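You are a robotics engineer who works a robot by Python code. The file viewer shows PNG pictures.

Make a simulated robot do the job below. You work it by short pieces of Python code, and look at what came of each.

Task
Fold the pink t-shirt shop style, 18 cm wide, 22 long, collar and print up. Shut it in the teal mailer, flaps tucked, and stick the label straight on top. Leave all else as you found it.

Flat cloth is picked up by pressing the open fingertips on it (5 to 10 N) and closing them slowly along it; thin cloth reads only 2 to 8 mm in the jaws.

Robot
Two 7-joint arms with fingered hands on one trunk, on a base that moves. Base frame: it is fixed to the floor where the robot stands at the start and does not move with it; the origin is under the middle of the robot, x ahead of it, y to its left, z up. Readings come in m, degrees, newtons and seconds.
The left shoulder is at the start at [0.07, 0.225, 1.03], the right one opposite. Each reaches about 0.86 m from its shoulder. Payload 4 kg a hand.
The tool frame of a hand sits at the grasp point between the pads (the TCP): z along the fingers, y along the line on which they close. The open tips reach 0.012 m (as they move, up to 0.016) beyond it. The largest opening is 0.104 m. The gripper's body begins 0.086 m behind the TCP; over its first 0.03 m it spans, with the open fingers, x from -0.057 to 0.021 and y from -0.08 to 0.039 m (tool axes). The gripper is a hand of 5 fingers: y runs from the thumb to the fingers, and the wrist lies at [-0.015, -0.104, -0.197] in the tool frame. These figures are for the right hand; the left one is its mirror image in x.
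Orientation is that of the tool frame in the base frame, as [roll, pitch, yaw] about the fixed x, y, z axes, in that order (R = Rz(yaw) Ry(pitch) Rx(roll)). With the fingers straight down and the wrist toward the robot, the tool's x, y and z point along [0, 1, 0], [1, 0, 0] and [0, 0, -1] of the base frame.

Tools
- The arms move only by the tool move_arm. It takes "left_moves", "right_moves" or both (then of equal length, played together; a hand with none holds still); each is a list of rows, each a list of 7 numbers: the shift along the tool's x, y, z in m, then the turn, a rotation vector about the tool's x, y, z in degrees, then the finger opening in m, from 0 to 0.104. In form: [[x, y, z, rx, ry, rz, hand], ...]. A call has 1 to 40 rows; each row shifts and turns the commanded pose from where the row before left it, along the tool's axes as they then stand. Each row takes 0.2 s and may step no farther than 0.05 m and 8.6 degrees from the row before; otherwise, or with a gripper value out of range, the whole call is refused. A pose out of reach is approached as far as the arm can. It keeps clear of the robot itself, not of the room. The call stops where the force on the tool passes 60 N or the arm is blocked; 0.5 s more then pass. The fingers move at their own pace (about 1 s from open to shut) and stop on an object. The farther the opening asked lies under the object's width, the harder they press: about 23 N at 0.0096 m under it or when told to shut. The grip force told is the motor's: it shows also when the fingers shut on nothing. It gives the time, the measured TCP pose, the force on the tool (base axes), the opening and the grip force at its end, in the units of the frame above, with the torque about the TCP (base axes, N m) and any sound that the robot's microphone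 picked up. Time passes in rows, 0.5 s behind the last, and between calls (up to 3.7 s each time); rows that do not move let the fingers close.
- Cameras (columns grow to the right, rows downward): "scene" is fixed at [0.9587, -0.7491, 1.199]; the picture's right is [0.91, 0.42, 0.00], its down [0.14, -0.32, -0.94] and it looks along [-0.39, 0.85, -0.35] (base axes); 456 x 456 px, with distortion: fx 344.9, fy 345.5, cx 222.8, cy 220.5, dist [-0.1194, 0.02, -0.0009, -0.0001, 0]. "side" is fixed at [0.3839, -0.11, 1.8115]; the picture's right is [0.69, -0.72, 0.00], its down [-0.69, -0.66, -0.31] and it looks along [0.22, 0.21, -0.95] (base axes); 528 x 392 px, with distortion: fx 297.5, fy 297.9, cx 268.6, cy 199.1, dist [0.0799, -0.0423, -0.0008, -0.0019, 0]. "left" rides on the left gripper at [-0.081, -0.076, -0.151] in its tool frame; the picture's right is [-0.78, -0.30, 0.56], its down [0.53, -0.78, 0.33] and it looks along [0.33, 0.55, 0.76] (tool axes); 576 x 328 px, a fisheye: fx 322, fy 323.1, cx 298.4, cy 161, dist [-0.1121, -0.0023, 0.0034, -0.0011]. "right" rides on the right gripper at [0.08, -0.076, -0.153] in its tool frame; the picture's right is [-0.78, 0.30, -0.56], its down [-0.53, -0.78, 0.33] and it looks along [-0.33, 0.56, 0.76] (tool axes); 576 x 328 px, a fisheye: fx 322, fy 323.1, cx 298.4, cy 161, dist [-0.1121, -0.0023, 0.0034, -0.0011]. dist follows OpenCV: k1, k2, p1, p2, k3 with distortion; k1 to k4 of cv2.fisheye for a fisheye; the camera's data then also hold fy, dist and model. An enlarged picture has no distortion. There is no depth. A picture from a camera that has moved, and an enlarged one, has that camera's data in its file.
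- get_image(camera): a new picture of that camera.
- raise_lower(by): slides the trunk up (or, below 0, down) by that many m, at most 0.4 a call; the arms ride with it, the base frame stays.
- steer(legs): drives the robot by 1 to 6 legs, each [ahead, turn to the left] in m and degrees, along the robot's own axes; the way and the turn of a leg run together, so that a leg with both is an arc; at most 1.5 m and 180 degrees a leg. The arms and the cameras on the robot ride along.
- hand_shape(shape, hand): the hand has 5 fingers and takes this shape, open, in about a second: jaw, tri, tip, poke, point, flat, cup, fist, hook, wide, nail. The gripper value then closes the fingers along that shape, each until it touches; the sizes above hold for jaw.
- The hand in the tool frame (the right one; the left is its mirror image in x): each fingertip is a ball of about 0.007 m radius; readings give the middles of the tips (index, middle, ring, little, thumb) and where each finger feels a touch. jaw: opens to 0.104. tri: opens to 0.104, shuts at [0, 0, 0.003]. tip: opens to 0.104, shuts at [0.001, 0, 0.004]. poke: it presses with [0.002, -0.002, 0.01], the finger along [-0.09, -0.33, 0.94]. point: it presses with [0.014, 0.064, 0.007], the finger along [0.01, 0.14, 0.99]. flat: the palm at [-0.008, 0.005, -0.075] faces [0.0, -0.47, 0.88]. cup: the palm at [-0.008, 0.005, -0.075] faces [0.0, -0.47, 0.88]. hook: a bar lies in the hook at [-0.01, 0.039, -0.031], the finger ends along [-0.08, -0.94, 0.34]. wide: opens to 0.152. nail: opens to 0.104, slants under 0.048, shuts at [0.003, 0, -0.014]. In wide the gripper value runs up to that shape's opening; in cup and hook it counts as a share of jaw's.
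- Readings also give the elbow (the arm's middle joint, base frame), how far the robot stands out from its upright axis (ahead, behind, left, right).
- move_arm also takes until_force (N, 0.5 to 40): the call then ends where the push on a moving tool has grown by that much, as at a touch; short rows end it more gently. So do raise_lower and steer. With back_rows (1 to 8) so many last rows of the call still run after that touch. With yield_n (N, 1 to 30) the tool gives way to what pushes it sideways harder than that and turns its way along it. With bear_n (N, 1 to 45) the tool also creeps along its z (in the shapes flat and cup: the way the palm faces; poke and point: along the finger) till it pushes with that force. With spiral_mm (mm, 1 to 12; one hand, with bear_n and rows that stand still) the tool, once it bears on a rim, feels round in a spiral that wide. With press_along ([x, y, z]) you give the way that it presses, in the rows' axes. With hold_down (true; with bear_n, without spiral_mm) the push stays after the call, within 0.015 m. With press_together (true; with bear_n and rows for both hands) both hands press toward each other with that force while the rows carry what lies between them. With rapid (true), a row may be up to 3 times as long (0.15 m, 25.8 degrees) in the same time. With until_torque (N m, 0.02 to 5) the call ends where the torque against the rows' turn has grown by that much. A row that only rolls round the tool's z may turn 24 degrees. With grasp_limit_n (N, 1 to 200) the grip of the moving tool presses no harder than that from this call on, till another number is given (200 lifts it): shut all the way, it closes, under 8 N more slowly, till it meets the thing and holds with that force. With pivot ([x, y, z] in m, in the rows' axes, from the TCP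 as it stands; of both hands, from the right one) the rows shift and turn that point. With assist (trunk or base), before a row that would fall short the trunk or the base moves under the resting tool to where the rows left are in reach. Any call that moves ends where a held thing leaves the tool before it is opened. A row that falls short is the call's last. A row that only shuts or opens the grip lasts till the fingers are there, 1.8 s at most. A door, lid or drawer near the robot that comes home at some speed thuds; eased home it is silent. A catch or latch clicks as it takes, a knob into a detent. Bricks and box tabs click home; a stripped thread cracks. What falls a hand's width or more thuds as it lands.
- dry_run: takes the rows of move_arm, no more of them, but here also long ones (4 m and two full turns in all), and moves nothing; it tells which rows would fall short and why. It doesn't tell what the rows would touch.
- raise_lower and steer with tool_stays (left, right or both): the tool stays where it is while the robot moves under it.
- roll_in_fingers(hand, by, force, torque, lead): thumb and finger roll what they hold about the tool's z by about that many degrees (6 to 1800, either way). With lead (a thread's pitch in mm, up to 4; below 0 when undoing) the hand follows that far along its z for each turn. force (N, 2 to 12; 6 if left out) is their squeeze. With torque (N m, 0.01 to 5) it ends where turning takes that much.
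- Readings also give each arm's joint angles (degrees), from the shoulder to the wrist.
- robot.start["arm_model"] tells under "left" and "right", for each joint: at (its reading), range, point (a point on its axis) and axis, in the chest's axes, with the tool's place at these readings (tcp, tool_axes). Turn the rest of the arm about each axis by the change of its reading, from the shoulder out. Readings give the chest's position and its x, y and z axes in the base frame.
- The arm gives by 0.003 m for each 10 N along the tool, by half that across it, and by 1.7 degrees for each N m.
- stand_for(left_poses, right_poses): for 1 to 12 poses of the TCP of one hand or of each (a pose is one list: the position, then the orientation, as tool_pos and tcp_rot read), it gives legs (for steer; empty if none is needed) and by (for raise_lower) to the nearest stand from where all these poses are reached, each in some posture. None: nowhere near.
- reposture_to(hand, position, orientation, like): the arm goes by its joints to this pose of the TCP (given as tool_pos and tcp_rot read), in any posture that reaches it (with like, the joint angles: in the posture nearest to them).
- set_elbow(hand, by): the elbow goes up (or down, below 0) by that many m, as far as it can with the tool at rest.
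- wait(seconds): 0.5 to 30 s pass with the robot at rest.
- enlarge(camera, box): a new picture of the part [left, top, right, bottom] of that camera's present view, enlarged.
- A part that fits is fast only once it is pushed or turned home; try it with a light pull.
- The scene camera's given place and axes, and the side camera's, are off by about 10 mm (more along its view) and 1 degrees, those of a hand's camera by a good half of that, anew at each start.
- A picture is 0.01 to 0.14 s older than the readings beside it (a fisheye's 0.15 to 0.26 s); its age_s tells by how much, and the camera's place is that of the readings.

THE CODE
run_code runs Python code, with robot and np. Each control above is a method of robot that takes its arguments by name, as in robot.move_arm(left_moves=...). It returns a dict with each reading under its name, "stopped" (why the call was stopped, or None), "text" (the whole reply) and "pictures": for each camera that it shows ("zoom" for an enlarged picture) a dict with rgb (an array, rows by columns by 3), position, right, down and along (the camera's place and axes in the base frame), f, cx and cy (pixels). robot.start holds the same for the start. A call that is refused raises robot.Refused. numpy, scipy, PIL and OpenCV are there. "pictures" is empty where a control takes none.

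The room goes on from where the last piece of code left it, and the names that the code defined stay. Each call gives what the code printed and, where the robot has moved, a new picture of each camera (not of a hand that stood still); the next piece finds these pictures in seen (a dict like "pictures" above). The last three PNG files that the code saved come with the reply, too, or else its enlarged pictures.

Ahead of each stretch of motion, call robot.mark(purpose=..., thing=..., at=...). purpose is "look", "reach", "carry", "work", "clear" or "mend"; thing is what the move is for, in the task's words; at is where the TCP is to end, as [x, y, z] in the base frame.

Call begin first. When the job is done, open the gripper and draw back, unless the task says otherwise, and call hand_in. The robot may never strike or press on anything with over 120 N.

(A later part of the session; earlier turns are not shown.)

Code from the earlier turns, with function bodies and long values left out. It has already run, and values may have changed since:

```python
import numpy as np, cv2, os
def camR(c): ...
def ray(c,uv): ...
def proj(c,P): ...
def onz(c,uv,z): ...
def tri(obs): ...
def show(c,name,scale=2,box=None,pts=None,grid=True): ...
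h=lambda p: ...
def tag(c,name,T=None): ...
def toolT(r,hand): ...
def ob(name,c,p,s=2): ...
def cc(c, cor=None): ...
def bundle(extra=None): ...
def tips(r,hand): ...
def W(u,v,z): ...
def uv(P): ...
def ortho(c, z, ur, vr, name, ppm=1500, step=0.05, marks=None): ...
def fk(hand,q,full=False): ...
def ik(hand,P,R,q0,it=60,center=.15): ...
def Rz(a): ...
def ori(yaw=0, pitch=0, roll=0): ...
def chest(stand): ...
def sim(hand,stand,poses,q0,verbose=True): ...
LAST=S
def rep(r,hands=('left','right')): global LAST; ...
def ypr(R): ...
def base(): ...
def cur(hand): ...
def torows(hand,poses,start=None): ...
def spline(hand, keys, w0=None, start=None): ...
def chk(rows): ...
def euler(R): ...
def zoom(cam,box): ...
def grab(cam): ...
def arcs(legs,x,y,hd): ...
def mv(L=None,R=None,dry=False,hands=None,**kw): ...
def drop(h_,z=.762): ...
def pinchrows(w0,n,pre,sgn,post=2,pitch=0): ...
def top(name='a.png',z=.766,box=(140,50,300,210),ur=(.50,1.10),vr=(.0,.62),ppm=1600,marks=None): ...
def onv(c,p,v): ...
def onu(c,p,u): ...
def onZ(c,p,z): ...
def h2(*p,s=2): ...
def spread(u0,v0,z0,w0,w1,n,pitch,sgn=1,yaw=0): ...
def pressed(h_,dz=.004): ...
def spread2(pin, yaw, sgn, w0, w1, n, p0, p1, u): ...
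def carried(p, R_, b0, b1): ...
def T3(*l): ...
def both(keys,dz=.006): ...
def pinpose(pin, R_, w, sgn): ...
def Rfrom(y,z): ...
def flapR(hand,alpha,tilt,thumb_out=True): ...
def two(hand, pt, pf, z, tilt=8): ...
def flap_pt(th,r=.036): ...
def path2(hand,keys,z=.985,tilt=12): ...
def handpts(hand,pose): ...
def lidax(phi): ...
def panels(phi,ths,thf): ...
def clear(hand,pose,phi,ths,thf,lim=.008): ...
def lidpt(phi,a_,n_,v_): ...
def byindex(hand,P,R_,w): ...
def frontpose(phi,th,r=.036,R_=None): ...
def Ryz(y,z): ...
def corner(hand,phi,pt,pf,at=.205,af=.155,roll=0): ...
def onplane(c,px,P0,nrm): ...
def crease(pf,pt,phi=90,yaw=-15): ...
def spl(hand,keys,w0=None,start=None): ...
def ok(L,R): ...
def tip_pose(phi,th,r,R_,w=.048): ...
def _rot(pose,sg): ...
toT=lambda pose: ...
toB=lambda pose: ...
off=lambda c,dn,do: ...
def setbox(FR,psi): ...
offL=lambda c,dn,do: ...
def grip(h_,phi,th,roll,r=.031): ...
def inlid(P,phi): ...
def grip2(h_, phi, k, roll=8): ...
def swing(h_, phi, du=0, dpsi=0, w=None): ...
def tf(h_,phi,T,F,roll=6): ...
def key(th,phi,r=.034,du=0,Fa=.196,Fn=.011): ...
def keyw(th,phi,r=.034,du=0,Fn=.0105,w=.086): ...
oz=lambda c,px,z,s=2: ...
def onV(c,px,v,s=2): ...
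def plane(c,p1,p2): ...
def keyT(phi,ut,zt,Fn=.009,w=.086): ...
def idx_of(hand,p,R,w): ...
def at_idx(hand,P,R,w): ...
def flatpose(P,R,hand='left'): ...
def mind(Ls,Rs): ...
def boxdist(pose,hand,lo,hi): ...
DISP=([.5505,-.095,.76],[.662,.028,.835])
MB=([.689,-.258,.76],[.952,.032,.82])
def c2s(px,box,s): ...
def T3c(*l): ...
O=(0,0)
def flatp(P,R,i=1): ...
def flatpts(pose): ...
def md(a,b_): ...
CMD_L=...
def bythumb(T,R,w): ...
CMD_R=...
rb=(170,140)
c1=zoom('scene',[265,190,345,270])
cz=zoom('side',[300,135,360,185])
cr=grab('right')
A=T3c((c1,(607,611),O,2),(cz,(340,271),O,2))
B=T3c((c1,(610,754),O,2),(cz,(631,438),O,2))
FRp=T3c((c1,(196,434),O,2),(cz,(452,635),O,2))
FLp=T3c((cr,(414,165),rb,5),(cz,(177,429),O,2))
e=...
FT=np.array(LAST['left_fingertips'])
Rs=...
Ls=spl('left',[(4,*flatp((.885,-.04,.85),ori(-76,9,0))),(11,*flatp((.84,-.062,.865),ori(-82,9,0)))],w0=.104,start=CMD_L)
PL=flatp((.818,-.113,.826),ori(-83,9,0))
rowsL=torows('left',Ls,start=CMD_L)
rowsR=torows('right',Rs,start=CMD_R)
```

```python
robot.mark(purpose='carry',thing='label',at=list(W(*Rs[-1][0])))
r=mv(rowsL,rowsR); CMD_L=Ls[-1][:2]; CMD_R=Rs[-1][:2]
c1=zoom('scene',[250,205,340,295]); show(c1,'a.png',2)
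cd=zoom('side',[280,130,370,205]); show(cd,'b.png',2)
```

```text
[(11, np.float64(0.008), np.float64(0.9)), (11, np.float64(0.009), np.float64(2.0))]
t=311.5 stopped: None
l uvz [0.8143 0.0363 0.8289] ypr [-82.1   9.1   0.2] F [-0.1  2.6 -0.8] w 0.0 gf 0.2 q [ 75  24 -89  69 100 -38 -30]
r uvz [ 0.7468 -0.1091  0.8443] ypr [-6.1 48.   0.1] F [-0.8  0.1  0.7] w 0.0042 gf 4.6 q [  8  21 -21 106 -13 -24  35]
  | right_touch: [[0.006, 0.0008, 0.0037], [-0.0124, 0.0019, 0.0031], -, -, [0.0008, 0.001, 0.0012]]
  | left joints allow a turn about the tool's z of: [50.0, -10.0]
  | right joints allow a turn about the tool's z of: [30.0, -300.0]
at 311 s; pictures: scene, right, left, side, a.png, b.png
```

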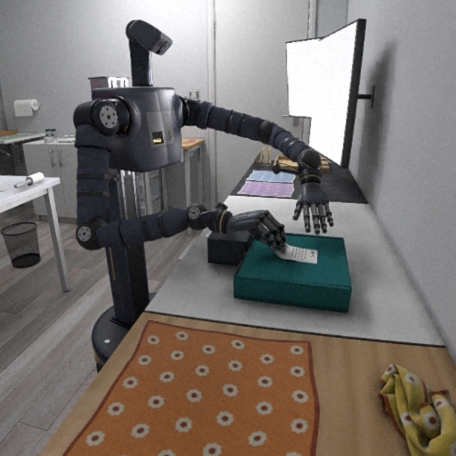

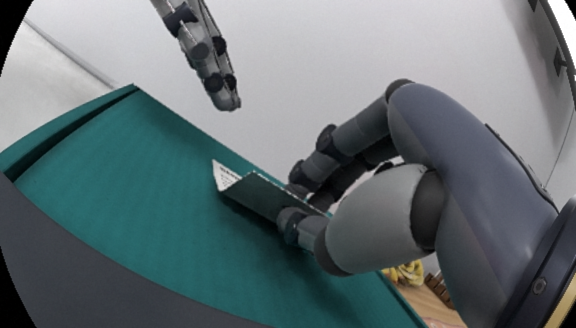

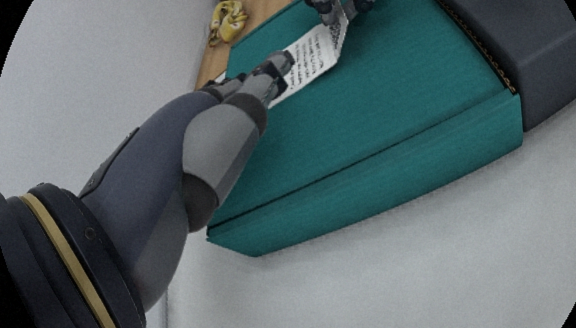

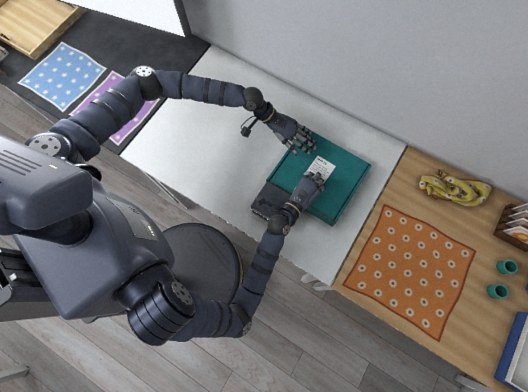

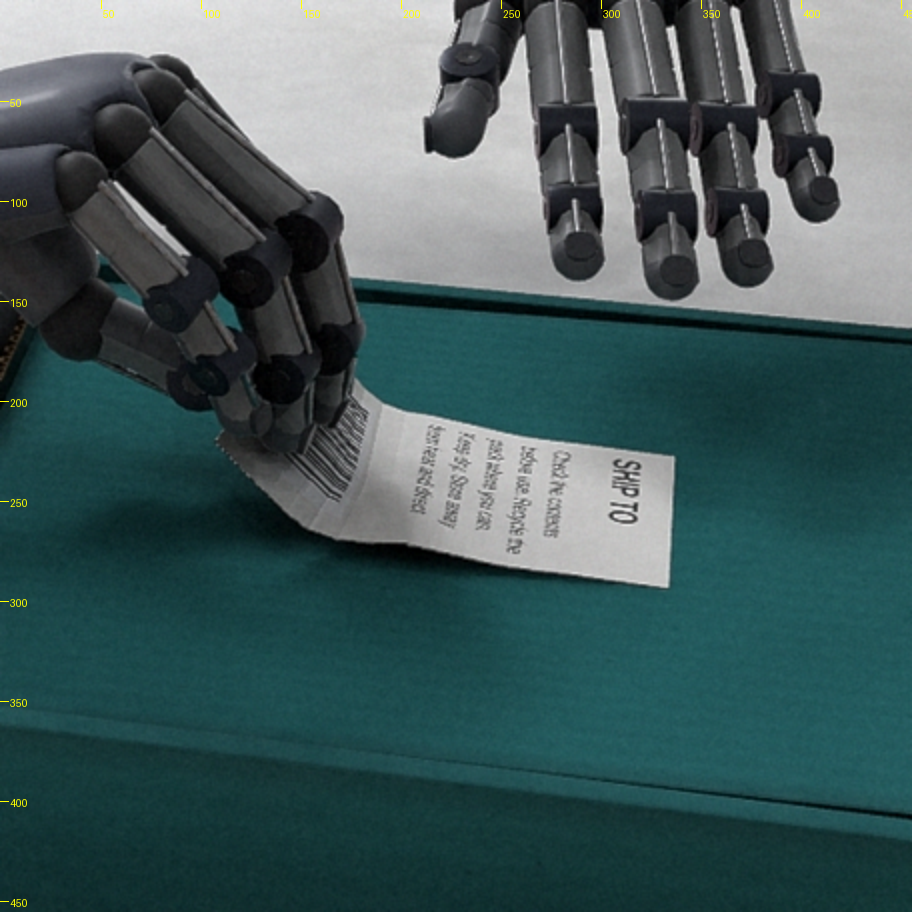

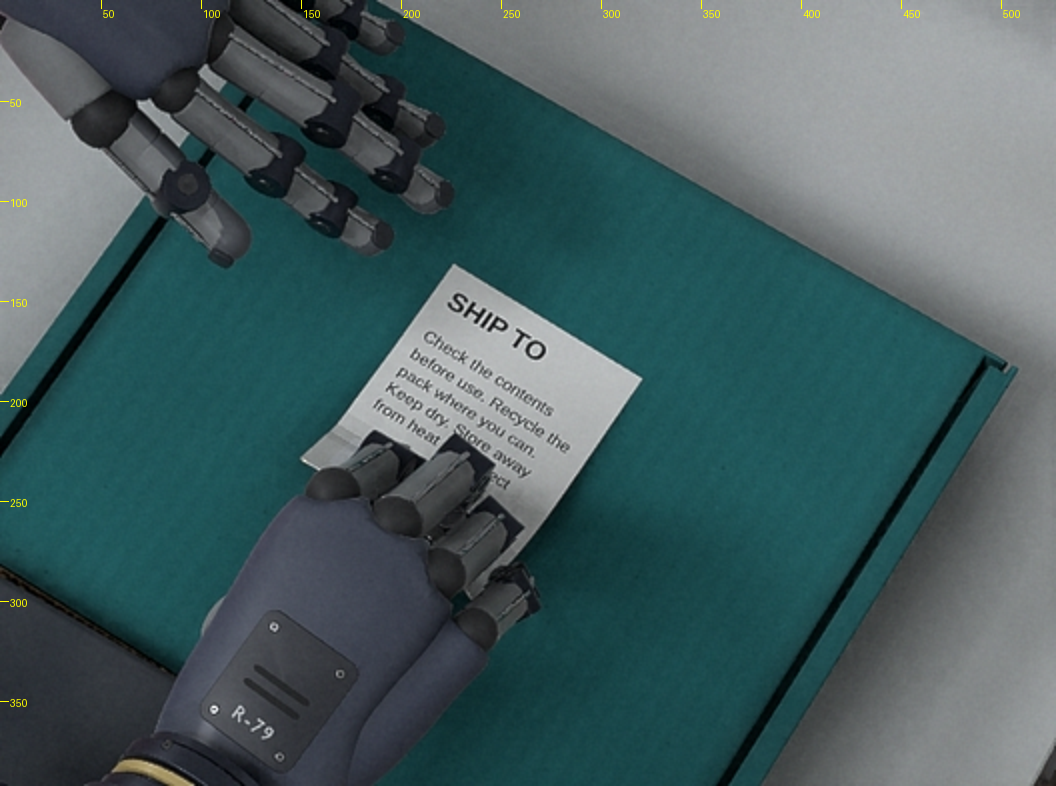

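```python
def yawrep():
    pass
A=T3c((c1,(675,457),O,2),(cd,(454,264),O,2)); B=T3c((c1,(668,587),O,2),(cd,(642,379),O,2)); print(A,B)
e=B[0]-A[0]; print('far edge yaw %.1f len %.4f'%(np.degrees(np.arctan2(e[0],-e[1])),np.linalg.norm(e)))
P=oz(cd,(454,264),.82);Q=oz(cd,(642,379),.82);e=Q-P; print('side only %.1f'%np.degrees(np.arctan2(e[0],-e[1])))
P=oz(cd,(382,0),.82);Q=oz(cd,(1005,362),.82);e=Q-P; print('back edge %.1f'%np.degrees(np.arctan2(e[0],-e[1])),P,Q)
P=oz(cd,(1018,370),.82);Q=oz(cd,(762,785),.82);e=P-Q; print('right edge %.1f'%np.degrees(np.arctan2(e[1],e[0])),P,Q)
P=oz(cd,(642,379),.82);Q=oz(cd,(580,470),.82);e=P-Q; print('label right edge %.1f'%np.degrees(np.arctan2(e[1],e[0])),P,Q)
P=oz(cd,(454,264),.82);Q=oz(cd,(385,358),.82);e=P-Q; print('label left edge %.1f'%np.degrees(np.arctan2(e[1],e[0])),P,Q)
```

```text
(array([ 0.8431, -0.0758,  0.8198]), array([0., 0.])) (array([ 0.8392, -0.1516,  0.8198]), array([0.0001, 0.0001]))
far edge yaw -2.9 len 0.0759
side only -3.0
back edge -2.2 [ 0.9197 -0.0035  0.82  ] [ 0.9099 -0.2541  0.82  ]
right edge -1.8 [ 0.9095 -0.2592  0.82  ] [ 0.732  -0.2537  0.82  ]
label right edge -2.8 [ 0.839  -0.1516  0.82  ] [ 0.7984 -0.1497  0.82  ]
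label left edge -3.7 [ 0.843  -0.0758  0.82  ] [ 0.7996 -0.073   0.82  ]
at 311 s; pictures: none, as the robot has not moved
```

```python
Ls=spl('left',[(4,*flatp((.817,-.112,.838),ori(-83,9,0))),(8,*flatp((.816,-.114,.8225),ori(-83,9,0)))],w0=.104,start=CMD_L)
Ls+=[Ls[-1]]*2
rowsL=torows('left',Ls,start=CMD_L)
robot.mark(purpose='work',thing='label',at=list(W(*Ls[-1][0])))
r=mv(rowsL,None,hands=('left','right')); CMD_L=Ls[-1][:2]
print([uv(np.array(t)).round(4) for t in tips(LAST,'left')]); print([uv(np.array(t)).round(4) for t in tips(LAST,'right')])
c1=zoom('scene',[250,205,340,295]); show(c1,'a.png',2)
```

```text
[(10, np.float64(0.021), np.float64(0.4))]
t=313.9 stopped: None
l uvz [ 0.7926 -0.0149  0.7874] ypr [-82.9   9.5   0.1] F [-0.7  1.6  3.3] w 0.096 gf 0.1 q [ 71  15 -89  62  97 -35 -30]
r uvz [ 0.7468 -0.109   0.8447] ypr [-6.1 48.1  0.1] F [-1.  -0.1  0.9] w 0.0038 gf 4.8 q [  8  21 -21 106 -13 -24  35]
  | left_mean force: [-2.07, 2.66, 3.25]
  | left_touch: [-, [0.0115, 0.1063, -0.0141], [0.0338, 0.096, -0.0161], -, -]
  | right_mean force: [-0.86, -0.33, 0.78]
  | right_touch: [[0.0061, 0.0007, 0.0027], [-0.0127, 0.0013, 0.0026], -, -, [0.0014, -0.0004, 0.0022]]
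  | left joints allow a turn about the tool's z of: [40.0, 0.0]
[array([ 0.7926, -0.1077,  0.8301]), array([ 0.8163, -0.1145,  0.8241]), array([ 0.8362, -0.1025,  0.8258]), array([ 0.8541, -0.0743,  0.832 ]), array([ 0.7583, -0.0686,  0.8429])]
[array([ 0.7539, -0.1038,  0.847 ]), array([ 0.7538, -0.1209,  0.8485]), array([ 0.7473, -0.1363,  0.8455]), array([ 0.7368, -0.1513,  0.8564]), array([ 0.7436, -0.1079,  0.8401])]
at 314 s; pictures: scene, left, side, a.png
```

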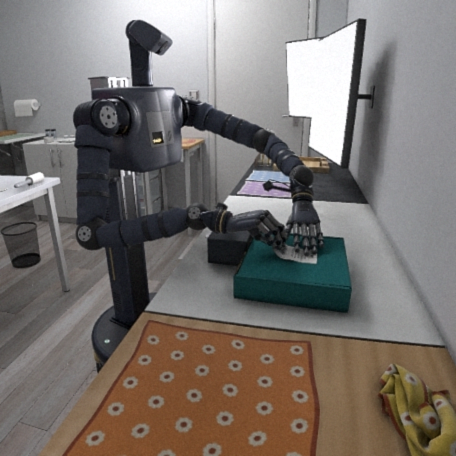

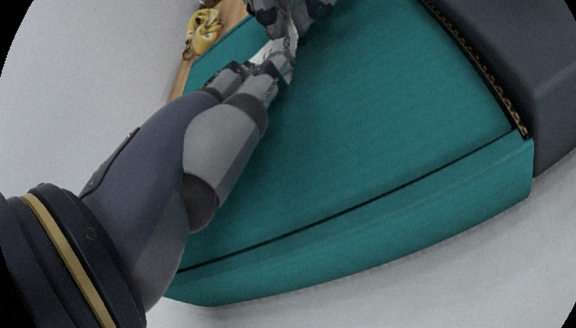

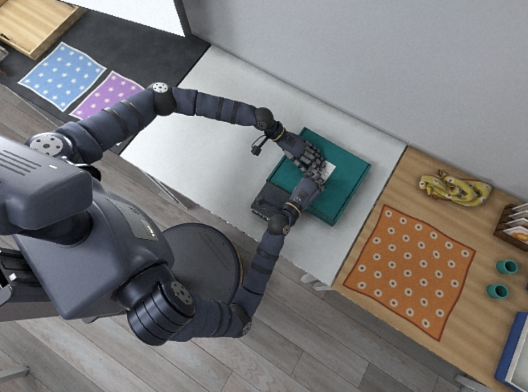

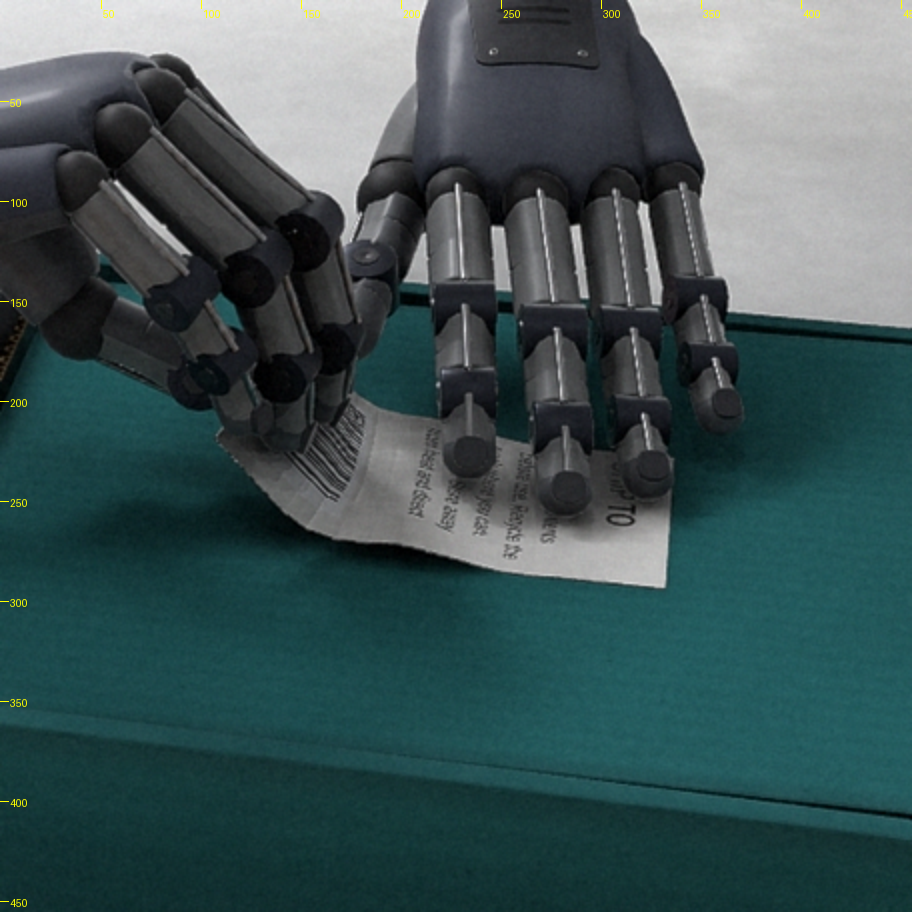

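```python
robot.mark(purpose='work',thing='label',at=list(W(*(CMD_L[0]-[0,0,.007]))))
r=mv([[0,0,0,0,0,0,.104]]*5,None,hands=('left','right'),bear_n=12,hold_down=True,press_along=[0,-.156,.988])
print([uv(np.array(t)).round(4) for t in tips(LAST,'left')]); print([uv(np.array(t)).round(4) for t in tips(LAST,'right')])
c1=zoom('scene',[250,205,340,295]); show(c1,'a.png',2)
```

```text
[(5, np.float64(0.0), np.float64(0.0))]
t=315.4 stopped: None
l uvz [ 0.7927 -0.0159  0.7825] ypr [-82.9  10.8   0.3] F [-0.9  1.8  8.8] w 0.0 gf 0.0 q [ 69  15 -88  62  97 -34 -32]
r uvz [ 0.7467 -0.1089  0.8443] ypr [-6.1 48.   0.1] F [ 0.8 -0.3 -0.7] w 0.0038 gf 5.3 q [  8  21 -21 106 -13 -24  35]
  | left_mean force: [-1.75, 2.16, 6.41]
  | left_still pressing with: 12
  | left_touch: [[-0.0128, 0.0963, -0.0214], [0.0108, 0.1073, -0.0168], [0.0336, 0.097, -0.0181], -, -]
  | right_mean force: [0.17, 0.11, -0.17]
  | right_touch: [[0.0056, 0.0011, 0.0029], [-0.0108, 0.0011, 0.003], [-0.0257, -0.0034, 0.0006], -, [0.0013, -0.0002, 0.0019]]
  | left joints allow a turn about the tool's z of: [40.0, 0.0]
[array([ 0.7916, -0.1067,  0.8267]), array([ 0.8161, -0.1158,  0.8246]), array([ 0.8365, -0.1037,  0.8259]), array([ 0.8546, -0.0748,  0.8299]), array([ 0.7581, -0.0683,  0.8389])]
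[array([ 0.7538, -0.1037,  0.8466]), array([ 0.7538, -0.1208,  0.848 ]), array([ 0.7472, -0.1362,  0.8451]), array([ 0.7368, -0.1512,  0.856 ]), array([ 0.7437, -0.107 ,  0.8394])]
at 315 s; pictures: scene, left, side, a.png
```

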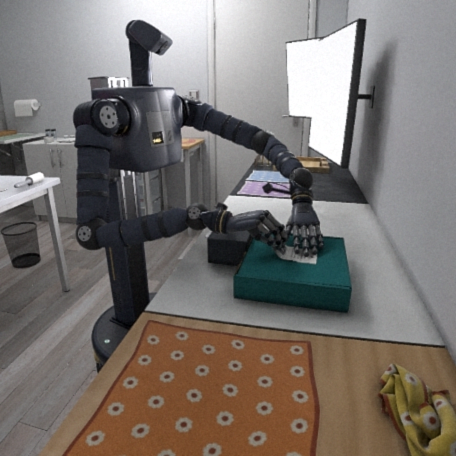

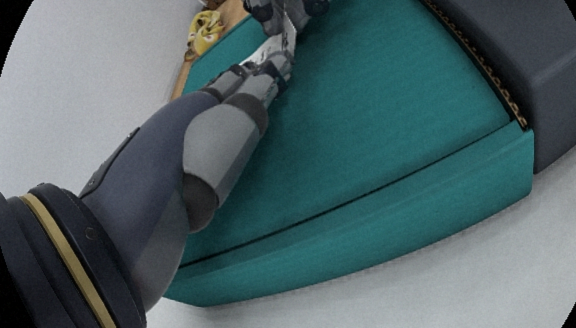

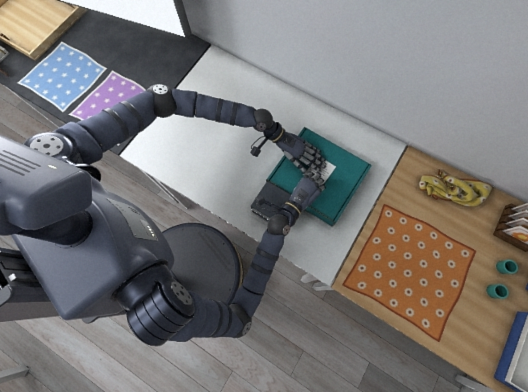

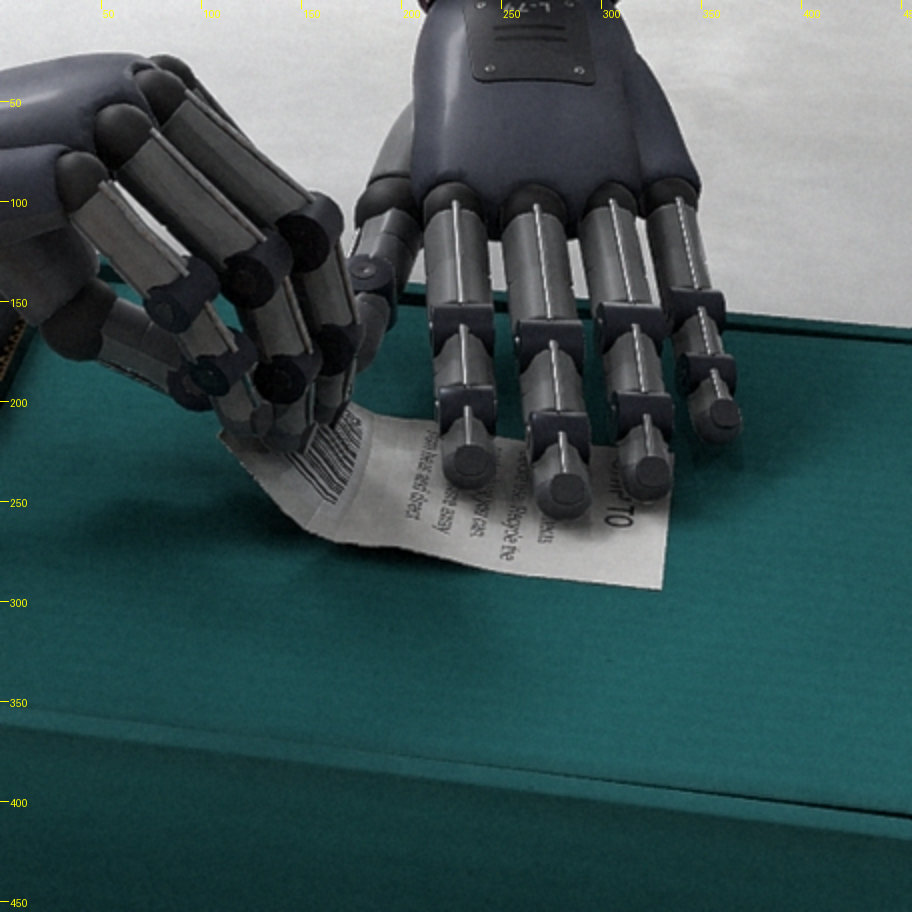

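```python
Rs=spl('right',[(3,*bythumb((.741,-.1075,.8345),ori(-6,46,0),.02)),(6,*bythumb((.729,-.107,.8335),ori(-5,42,0),.03)),(10,*bythumb((.708,-.1065,.835),ori(-4,35,0),.03))],w0=.004,start=CMD_R)
for q in Rs: print(q[0].round(4),boxdist(q,'right',*DISP),boxdist(q,'right',*MB))
rowsR=torows('right',Rs,start=CMD_R)
if ok(None,rowsR):
    robot.mark(purpose='clear',thing='label',at=list(W(*Rs[-1][0])))
    r=mv(None,rowsR,hands=('left','right'),until_force=12); CMD_R=Rs[-1][:2]
    print([uv(np.array(t)).round(4) for t in tips(LAST,'left')]); print([uv(np.array(t)).round(4) for t in tips(LAST,'right')])
    c1=zoom('scene',[240,205,330,295]); show(c1,'a.png',2)
```

```text
[ 0.7498 -0.1093  0.8473] (0.0174, 'thumb') (0.0097, 'thumb')
[ 0.752  -0.1089  0.8496] (0.0206, 'thumb') (0.0101, 'thumb')
[ 0.7527 -0.1087  0.851 ] (0.0227, 'thumb') (0.0097, 'thumb')
[ 0.7515 -0.1086  0.8517] (0.0235, 'thumb') (0.0094, 'thumb')
[ 0.7488 -0.1085  0.8523] (0.0239, 'thumb') (0.0091, 'thumb')
[ 0.7455 -0.1084  0.8525] (0.0235, 'thumb') (0.0085, 'thumb')
[ 0.7419 -0.1083  0.8524] (0.0234, 'thumb') (0.0089, 'thumb')
[ 0.7376 -0.1082  0.8524] (0.0228, 'thumb') (0.0093, 'thumb')
[ 0.7325 -0.108   0.8522] (0.0216, 'thumb') (0.0096, 'thumb')
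[ 0.7267 -0.1078  0.8518] (0.0198, 'thumb') (0.0097, 'thumb')
[(10, np.float64(0.006), np.float64(1.9))]
every row is in reach
right fingertips at the last pose, as now bent (base frame): [[0.739, 0.05, 0.853], [0.744, 0.033, 0.853], [0.74, 0.016, 0.852], [0.736, 0.0, 0.864], [0.729, 0.043, 0.847]]
[(10, np.float64(0.006), np.float64(1.9))]
t=318.6 stopped: None
l uvz [ 0.7924 -0.0169  0.7825] ypr [-82.9  11.4   0.4] F [-1.4  1.6 10.5] w 0.0 gf 0.0 q [ 69  15 -88  62  97 -33 -32]
r uvz [ 0.7274 -0.1071  0.851 ] ypr [-3.8 35.3  0.1] F [-0.4  0.1  0.2] w 0.0314 gf 0.0 q [ 15  31 -27 112   4 -42  32]
  | left_still pressing with: 12
  | left_touch: [[-0.0123, 0.0942, -0.0185], [0.0108, 0.1061, -0.0158], [0.032, 0.0973, -0.0178], -, -]
  | right joints allow a turn about the tool's z of: [60.0, -50.0]
[array([ 0.7916, -0.1072,  0.8246]), array([ 0.8155, -0.1162,  0.8235]), array([ 0.8345, -0.1033,  0.8259]), array([ 0.8556, -0.0786,  0.835 ]), array([ 0.7577, -0.0688,  0.8394])]
[array([ 0.7479, -0.1021,  0.8599]), array([ 0.7476, -0.1186,  0.8605]), array([ 0.7439, -0.1353,  0.8627]), array([ 0.7376, -0.1515,  0.8739]), array([ 0.7102, -0.1062,  0.835 ])]
at 319 s; pictures: scene, right, side, a.png
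```

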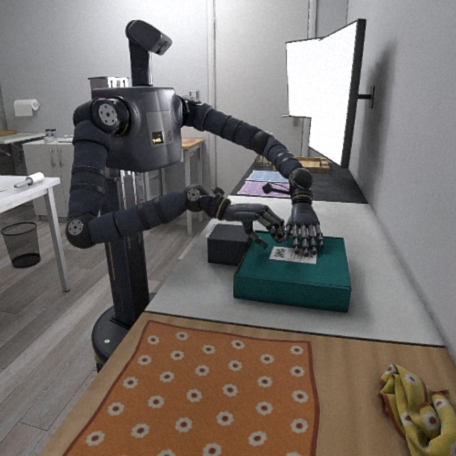

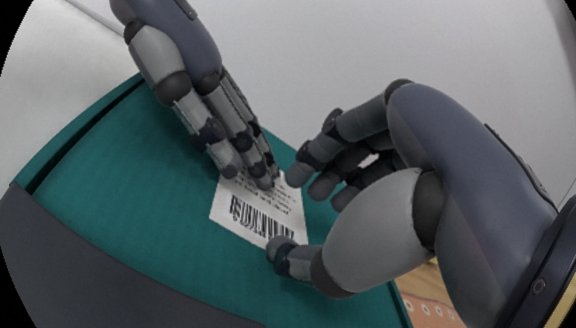

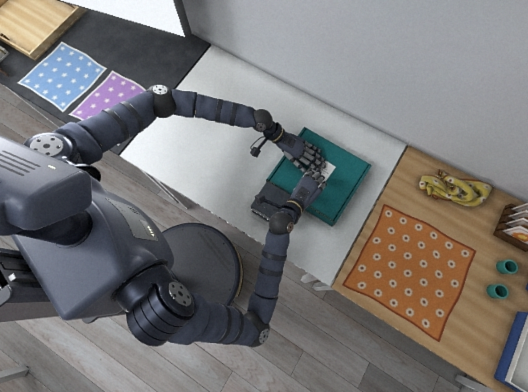

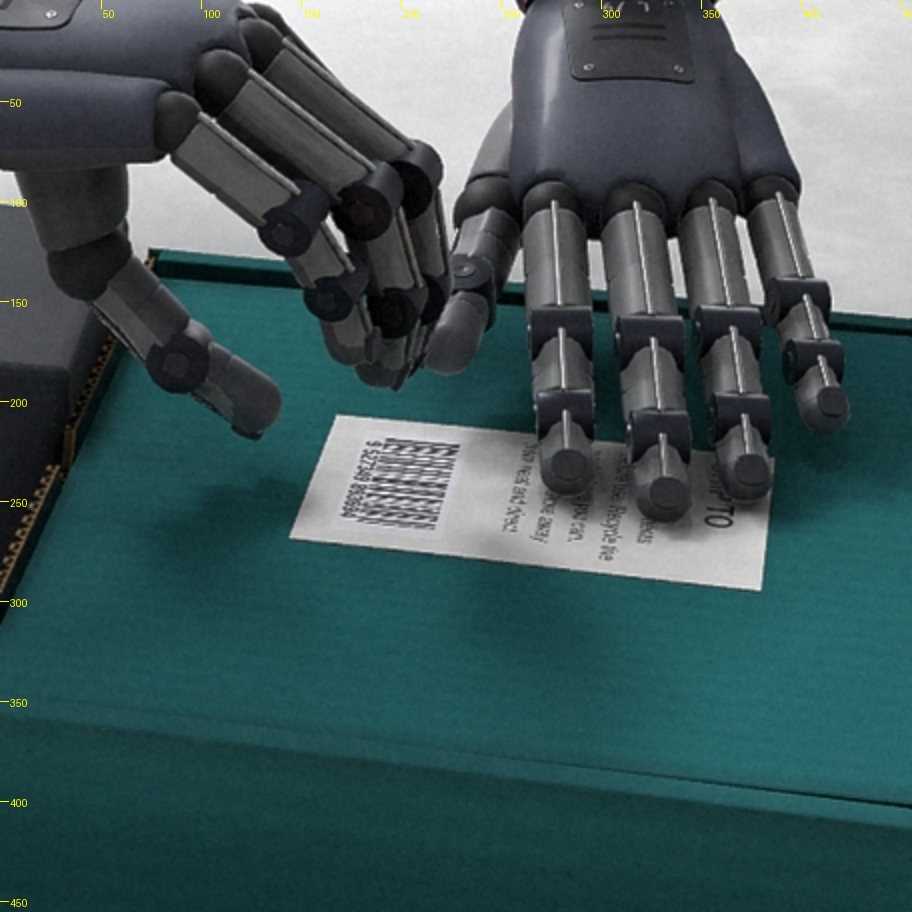

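```python
LC={k:oz(c1,p,.8192) for k,p in dict(FR=(289,538),FL=(337,415),BR=(761,590),BL=(774,457)).items()}; print(LC)
e=LC['BR']-LC['FR']; print('right edge %.1f'%np.degrees(np.arctan2(e[1],e[0])))
Lnow=(*cur('left'),.104)
Rs=spl('right',[(2,(.728,-.125,.859),ori(-3,27,0),.036),(6,(.765,-.19,.852),ori(-2,6,0),.05),(9,(.78,-.203,.8305),ori(-2,0,0),.05)],w0=.031,start=CMD_R)
for q in Rs: print(q[0].round(4),md(Lnow,q),boxdist(q,'right',*MB))
for P in ((.815,-.158),(.754,-.152)): print(md(flatp((*P,.824),ori(-83,10,0)),Rs[-1]))
rowsR=torows('right',Rs,start=CMD_R)
if ok(None,rowsR):
    robot.mark(purpose='reach',thing='teal mailer',at=list(W(*Rs[-1][0])))
    r=mv(None,rowsR,hands=('left','right')); CMD_R=Rs[-1][:2]
    if r['stopped'] is None:
        robot.mark(purpose='work',thing='teal mailer',at=list(W(.78,-.203,.827)))
        r=mv(None,[[0,0,0,0,0,0,.05]]*3,hands=('left','right'),bear_n=10,hold_down=True)
    print([uv(np.array(t)).round(4) for t in tips(LAST,'left')]); print([uv(np.array(t)).round(4) for t in tips(LAST,'right')])
    c1=zoom('scene',[240,205,340,305]); show(c1,'a.png',2)
    cd=zoom('side',[280,130,370,205]); show(cd,'b.png',2)
```

```text
{'FR': array([ 0.7234, -0.148 ,  0.8192]), 'FL': array([ 0.7287, -0.0719,  0.8192]), 'BR': array([ 0.8371, -0.1518,  0.8192]), 'BL': array([ 0.8423, -0.0743,  0.8192])}
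right edge -1.9
[ 0.7271 -0.1152  0.8567] (0.036, 'thumb', 'index') (0.0149, 'thumb')
[ 0.728 -0.125  0.859] (0.045, 'thumb', 'index') (0.018, 'thumb')
[ 0.7332 -0.14    0.8584] (0.048, 'index', 'index') (0.0188, 'thumb')
[ 0.7438 -0.1596  0.8569] (0.052, 'index', 'index') (0.0194, 'thumb')
[ 0.7558 -0.1781  0.8547] (0.059, 'middle', 'index') (0.0195, 'thumb')
[ 0.765 -0.19   0.852] (0.064, 'middle', 'index') (0.0187, 'thumb')
[ 0.771  -0.1963  0.8472] (0.067, 'middle', 'index') (0.0154, 'thumb')
[ 0.7761 -0.2011  0.8396] (0.069, 'middle', 'index') (0.009, 'thumb')
[ 0.78   -0.203   0.8305] (0.069, 'middle', 'index') (-0.0005, 'index')
(0.026, 'middle', 'index')
(0.036, 'middle', 'thumb')
[(9, np.float64(0.022), np.float64(6.1))]
every row is in reach
right fingertips at the last pose, as now bent (base frame): [[0.826, -0.03, 0.826], [0.829, -0.046, 0.826], [0.832, -0.062, 0.829], [0.836, -0.078, 0.842], [0.783, -0.043, 0.827]]
[(9, np.float64(0.022), np.float64(6.1))]
t=320.9 stopped: None
l uvz [ 0.7924 -0.018   0.7832] ypr [-83.   11.8   0.6] F [-1.2  1.4 11.6] w 0.0 gf 0.1 q [ 69  15 -87  62  97 -33 -33]
r uvz [ 0.7808 -0.2022  0.8311] ypr [-1.8  0.2 -0.1] F [-0.6 -0.2  1.7] w 0.0493 gf 0.0 q [ 49  31 -37  76  43 -68   8]
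  | left_still pressing with: 12
  | left_touch: [[-0.0102, 0.0942, -0.0174], [0.011, 0.1048, -0.0152], -, -, -]
  | right_touch: [[0.0103, 0.0333, 0.0123], -, -, -, -]
  | right joints allow a turn about the tool's z of: [120.0, -70.0]
[(3, np.float64(0.0), np.float64(0.0))]
t=322.0 stopped: None
l uvz [ 0.792  -0.0172  0.7821] ypr [-83.   11.5   0.6] F [-0.2  0.8 10. ] w 0.096 gf 0.1 q [ 69  15 -87  61  97 -33 -33]
r uvz [ 0.781  -0.2014  0.8302] ypr [-1.8  1.   0. ] F [-2.  -0.6  7.6] w 0.0502 gf 0.1 q [ 48  31 -37  76  43 -67   8]
  | left_mean force: [-0.94, 0.15, 10.4]
  | left_still pressing with: 12
  | left_touch: [-, [0.0106, 0.1065, -0.0163], -, -, -]
  | right_mean force: [-1.73, -1.03, 6.14]
  | right_still pressing with: 10
  | right_touch: [[0.0088, 0.0339, 0.0126], [-0.0066, 0.031, 0.0115], -, -, -]
  | right joints allow a turn about the tool's z of: [120.0, -70.0]
[array([ 0.7896, -0.1071,  0.8252]), array([ 0.8149, -0.1159,  0.8226]), array([ 0.8337, -0.1035,  0.8258]), array([ 0.8544, -0.0771,  0.8337]), array([ 0.7569, -0.0689,  0.8389])]
[array([ 0.8132, -0.1977,  0.8271]), array([ 0.8126, -0.2137,  0.828 ]), array([ 0.813 , -0.2294,  0.8306]), array([ 0.8139, -0.2454,  0.8426]), array([ 0.749 , -0.1998,  0.8268])]
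at 322 s; pictures: scene, right, left, side, a.png, b.png
```

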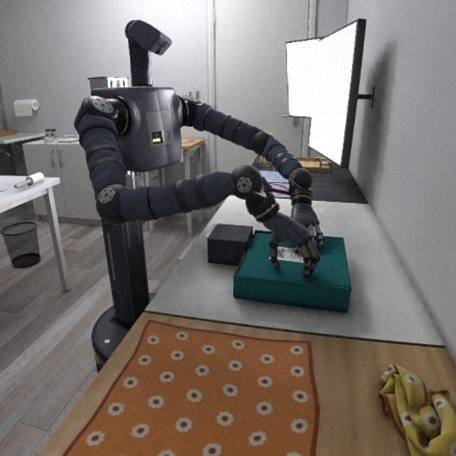

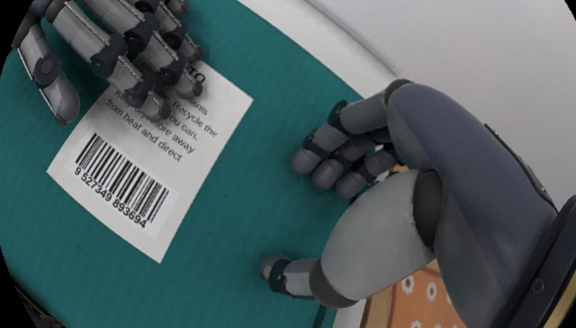

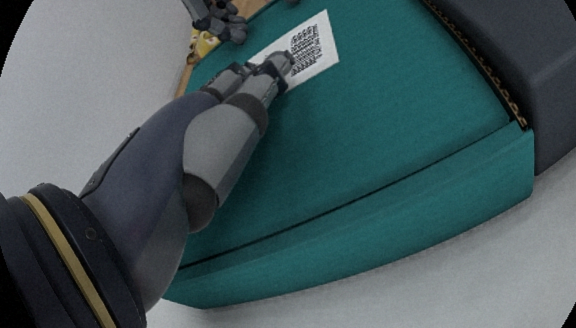

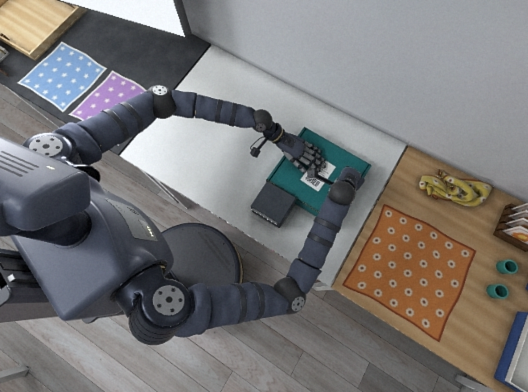

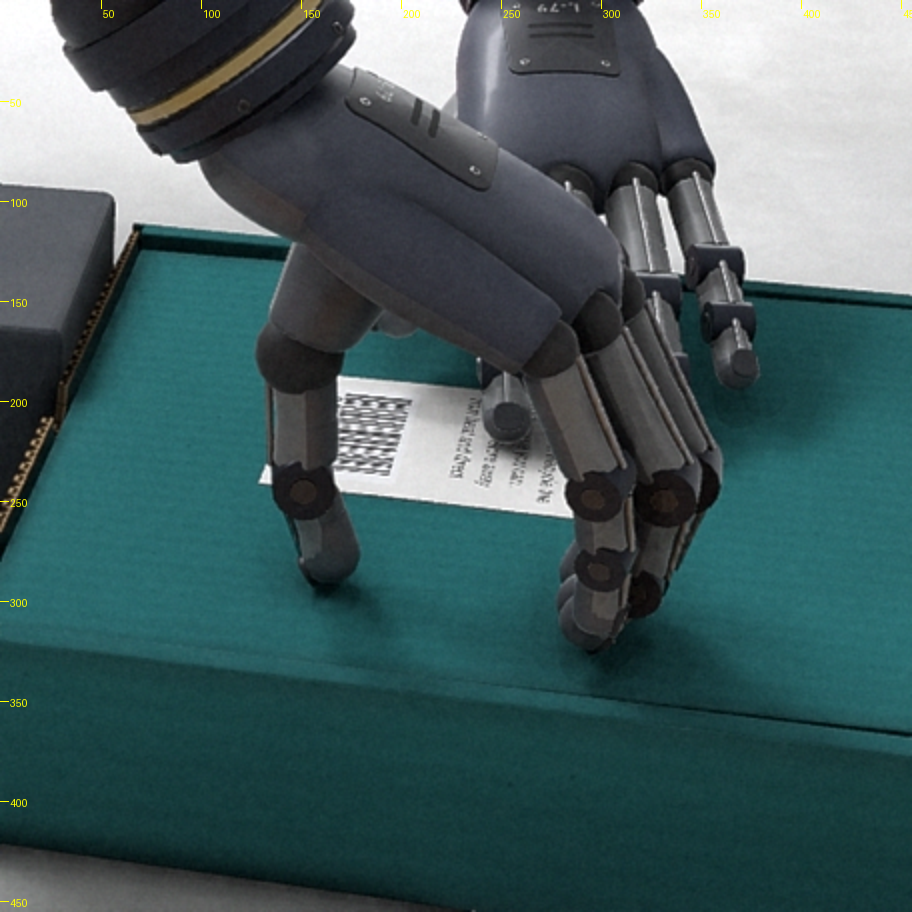

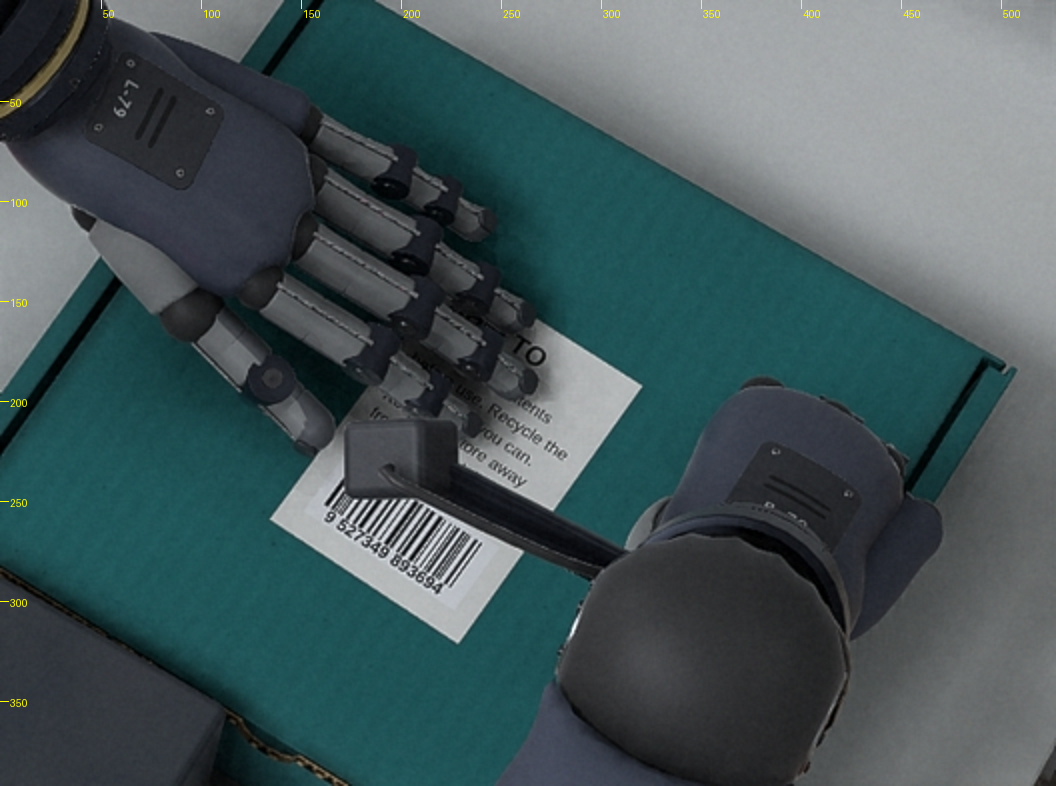

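```python
RL=ori(-83,9.5,0)
def rubrows(pts,step=.014):
    rows=[]
    for a,b_ in zip(pts,pts[1:]):
        d=np.array([b_[0]-a[0],b_[1]-a[1],0]); n=max(2,int(np.ceil(np.linalg.norm(d)/step)))
        s=np.diff((1-np.cos(np.linspace(0,np.pi,n+1)))/2*.5+np.linspace(0,.5,n+1))
        for k in s: rows.append([*map(float,RL.T@W(*(d*k))),0,0,0,.104])
    return rows
print(W(0,0,0))
rows=rubrows([(.815,-.116),(.8135,-.157),(.818,-.084)])
cr0=grab('right')
if ok(rows,None):
    robot.mark(purpose='work',thing='label',at=list(W(.795,.015,.783)))
    r=mv(rows,None,hands=('left','right'),bear_n=8,press_along=[0,-.165,.986])
    print([uv(np.array(t)).round(4) for t in tips(LAST,'left')])
    cr=grab('right'); show(cr,'a.png',3,box=[0,0,330,300],pts=[(47,171),(160,262),(253,99)])
    cd=zoom('side',[280,130,370,205]); show(cd,'b.png',2)
```

```text
[0. 0. 0.]
[(9, np.float64(0.017), np.float64(0.0))]
every row is in reach
left fingertips at the last pose, as now bent (base frame): [[0.793, 0.088, 0.812], [0.819, 0.084, 0.809], [0.835, 0.1, 0.811], [0.85, 0.13, 0.82], [0.753, 0.119, 0.827]]
[(9, np.float64(0.017), np.float64(0.0))]
t=324.3 stopped: None
l uvz [0.7929 0.014  0.7832] ypr [-83.3  10.8   0.5] F [-1.3 -2.9  8. ] w 0.0 gf 0.0 q [ 68  20 -85  66  95 -35 -32]
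r uvz [ 0.7811 -0.2016  0.8305] ypr [-1.8  1.2 -0.1] F [-2.4  0.7  9.7] w 0.0499 gf 0.1 q [ 48  31 -37  77  43 -67   8]
  | left_touch: [-, [0.0096, 0.1056, -0.0163], -, -, -]
  | right_still pressing with: 10
  | right_touch: [[0.0103, 0.0342, 0.012], [-0.0078, 0.0306, 0.0121], -, -, -]
  | left joints allow a turn about the tool's z of: [40.0, 0.0]
[array([ 0.7902, -0.0764,  0.8252]), array([ 0.8141, -0.085 ,  0.8239]), array([ 0.8343, -0.0731,  0.8257]), array([ 0.8552, -0.0468,  0.8339]), array([ 0.7578, -0.0383,  0.8395])]
at 324 s; pictures: scene, left, side, a.png, b.png
```

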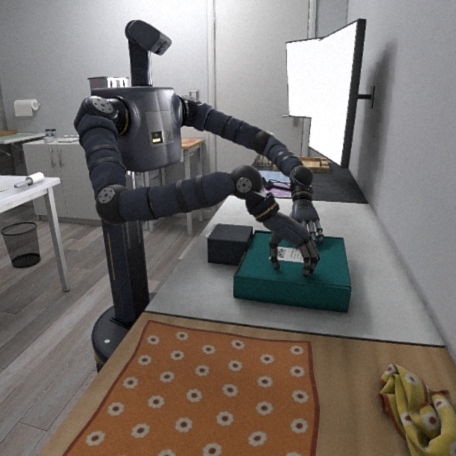

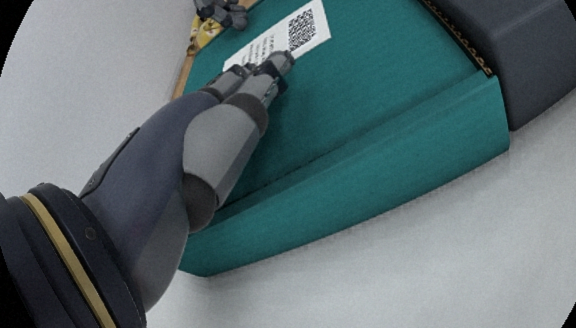

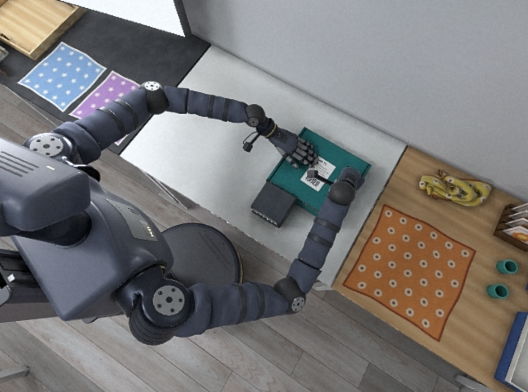

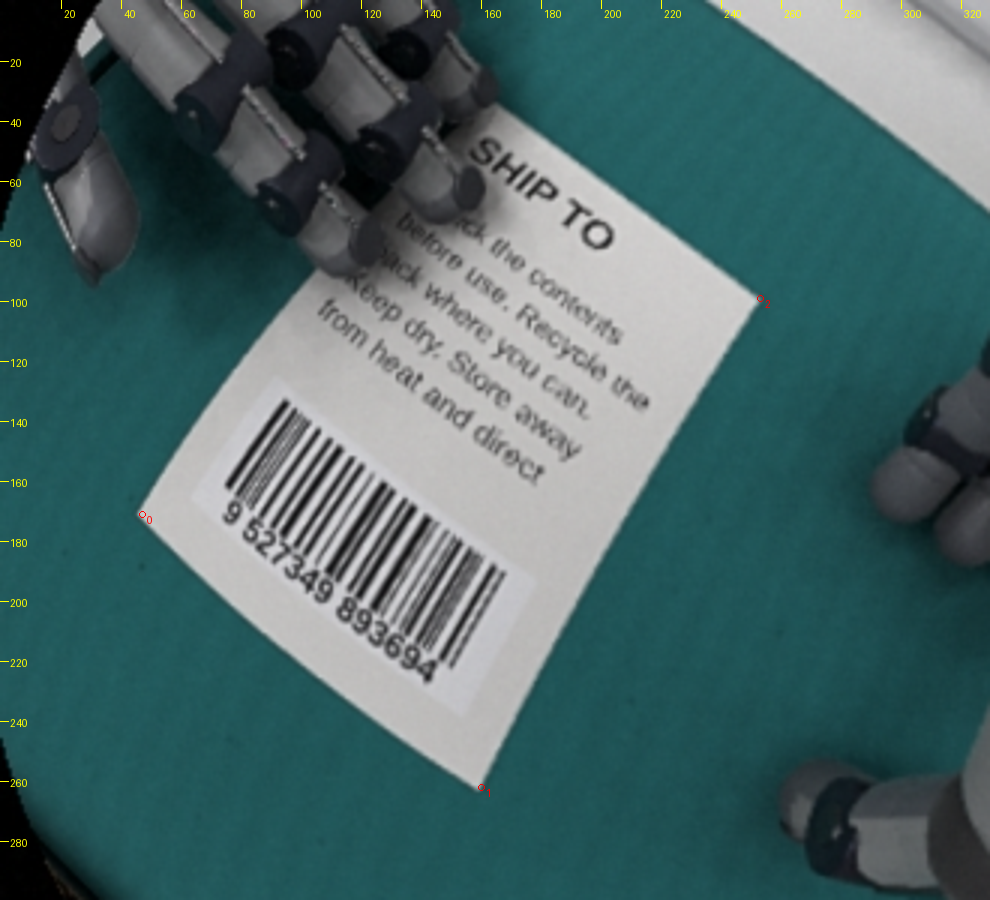

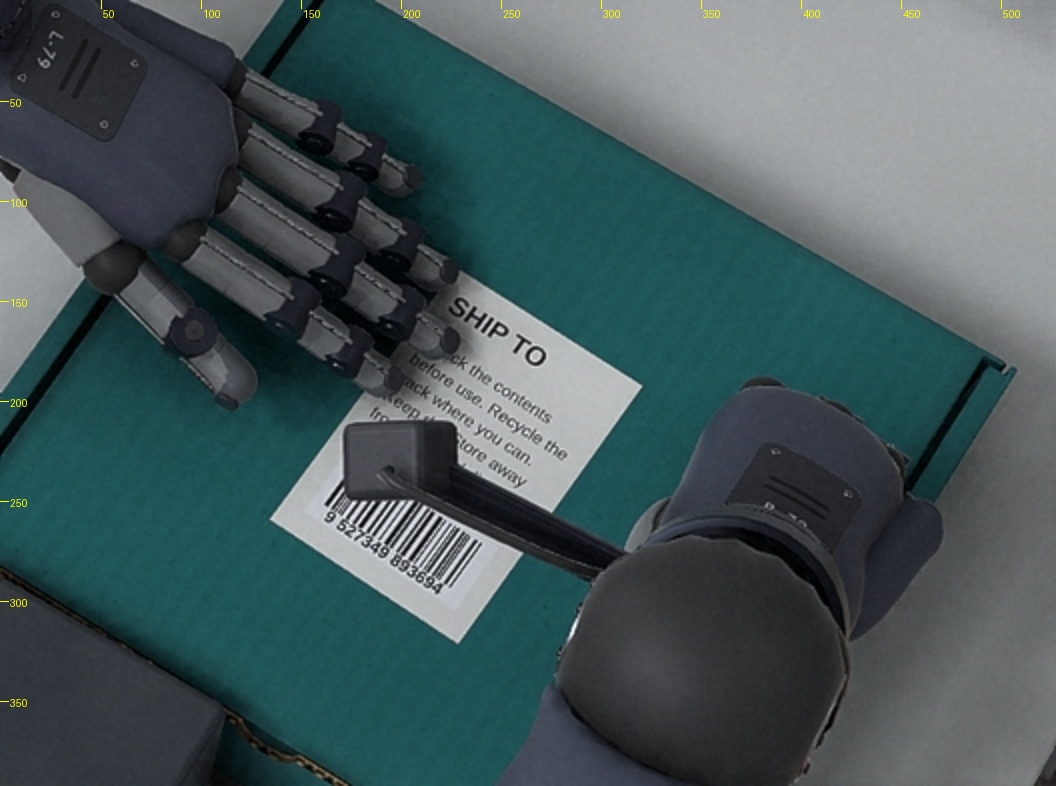

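```python
rows=rubrows([(.816,-.085),(.785,-.153),(.772,-.078),(.736,-.149),(.739,-.074)])
print(len(rows))
if ok(rows,None):
    robot.mark(purpose='work',thing='label',at=list(W(.716,.025,.783)))
    r=mv(rows,None,hands=('left','right'),bear_n=9,press_along=[0,-.165,.986])
    print([uv(np.array(t)).round(4) for t in tips(LAST,'left')])
    cr=grab('right'); show(cr,'a.png',3,box=[0,0,330,300],pts=[(47,171),(160,262),(253,99)])
    cd=zoom('side',[260,120,380,220]); show(cd,'b.png',2)
```

```text
24
[(24, np.float64(0.017), np.float64(0.0))]
every row is in reach
left fingertips at the last pose, as now bent (base frame): [[0.715, 0.083, 0.816], [0.74, 0.079, 0.814], [0.758, 0.095, 0.816], [0.772, 0.125, 0.825], [0.675, 0.114, 0.832]]
[(24, np.float64(0.017), np.float64(0.0))]
t=329.6 stopped: None
l uvz [0.7164 0.0243 0.7805] ypr [-83.4  11.1   0.6] F [-1.7 -2.1  7.5] w 0.0 gf 0.0 q [ 66  27 -88  87  73 -32  -7]
r uvz [ 0.7828 -0.2013  0.8304] ypr [-1.7  1.3 -0.1] F [1.1 1.1 8.9] w 0.0502 gf 0.1 q [ 48  31 -37  76  43 -66   8]
  | left_touch: [[-0.0108, 0.0954, -0.0177], [0.0098, 0.1076, -0.0164], [0.0329, 0.096, -0.0191], -, -]
  | right_still pressing with: 10
  | right_touch: [[0.0091, 0.0331, 0.0121], [-0.0089, 0.0307, 0.0112], -, -, -]
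  | left joints allow a turn about the tool's z of: [110.0, -190.0]
[array([ 0.715 , -0.0661,  0.8221]), array([ 0.7377, -0.0757,  0.8214]), array([ 0.7599, -0.0611,  0.8232]), array([ 0.7785, -0.0364,  0.8316]), array([ 0.681 , -0.0276,  0.837 ])]
at 330 s; pictures: scene, left, side, a.png, b.png
```

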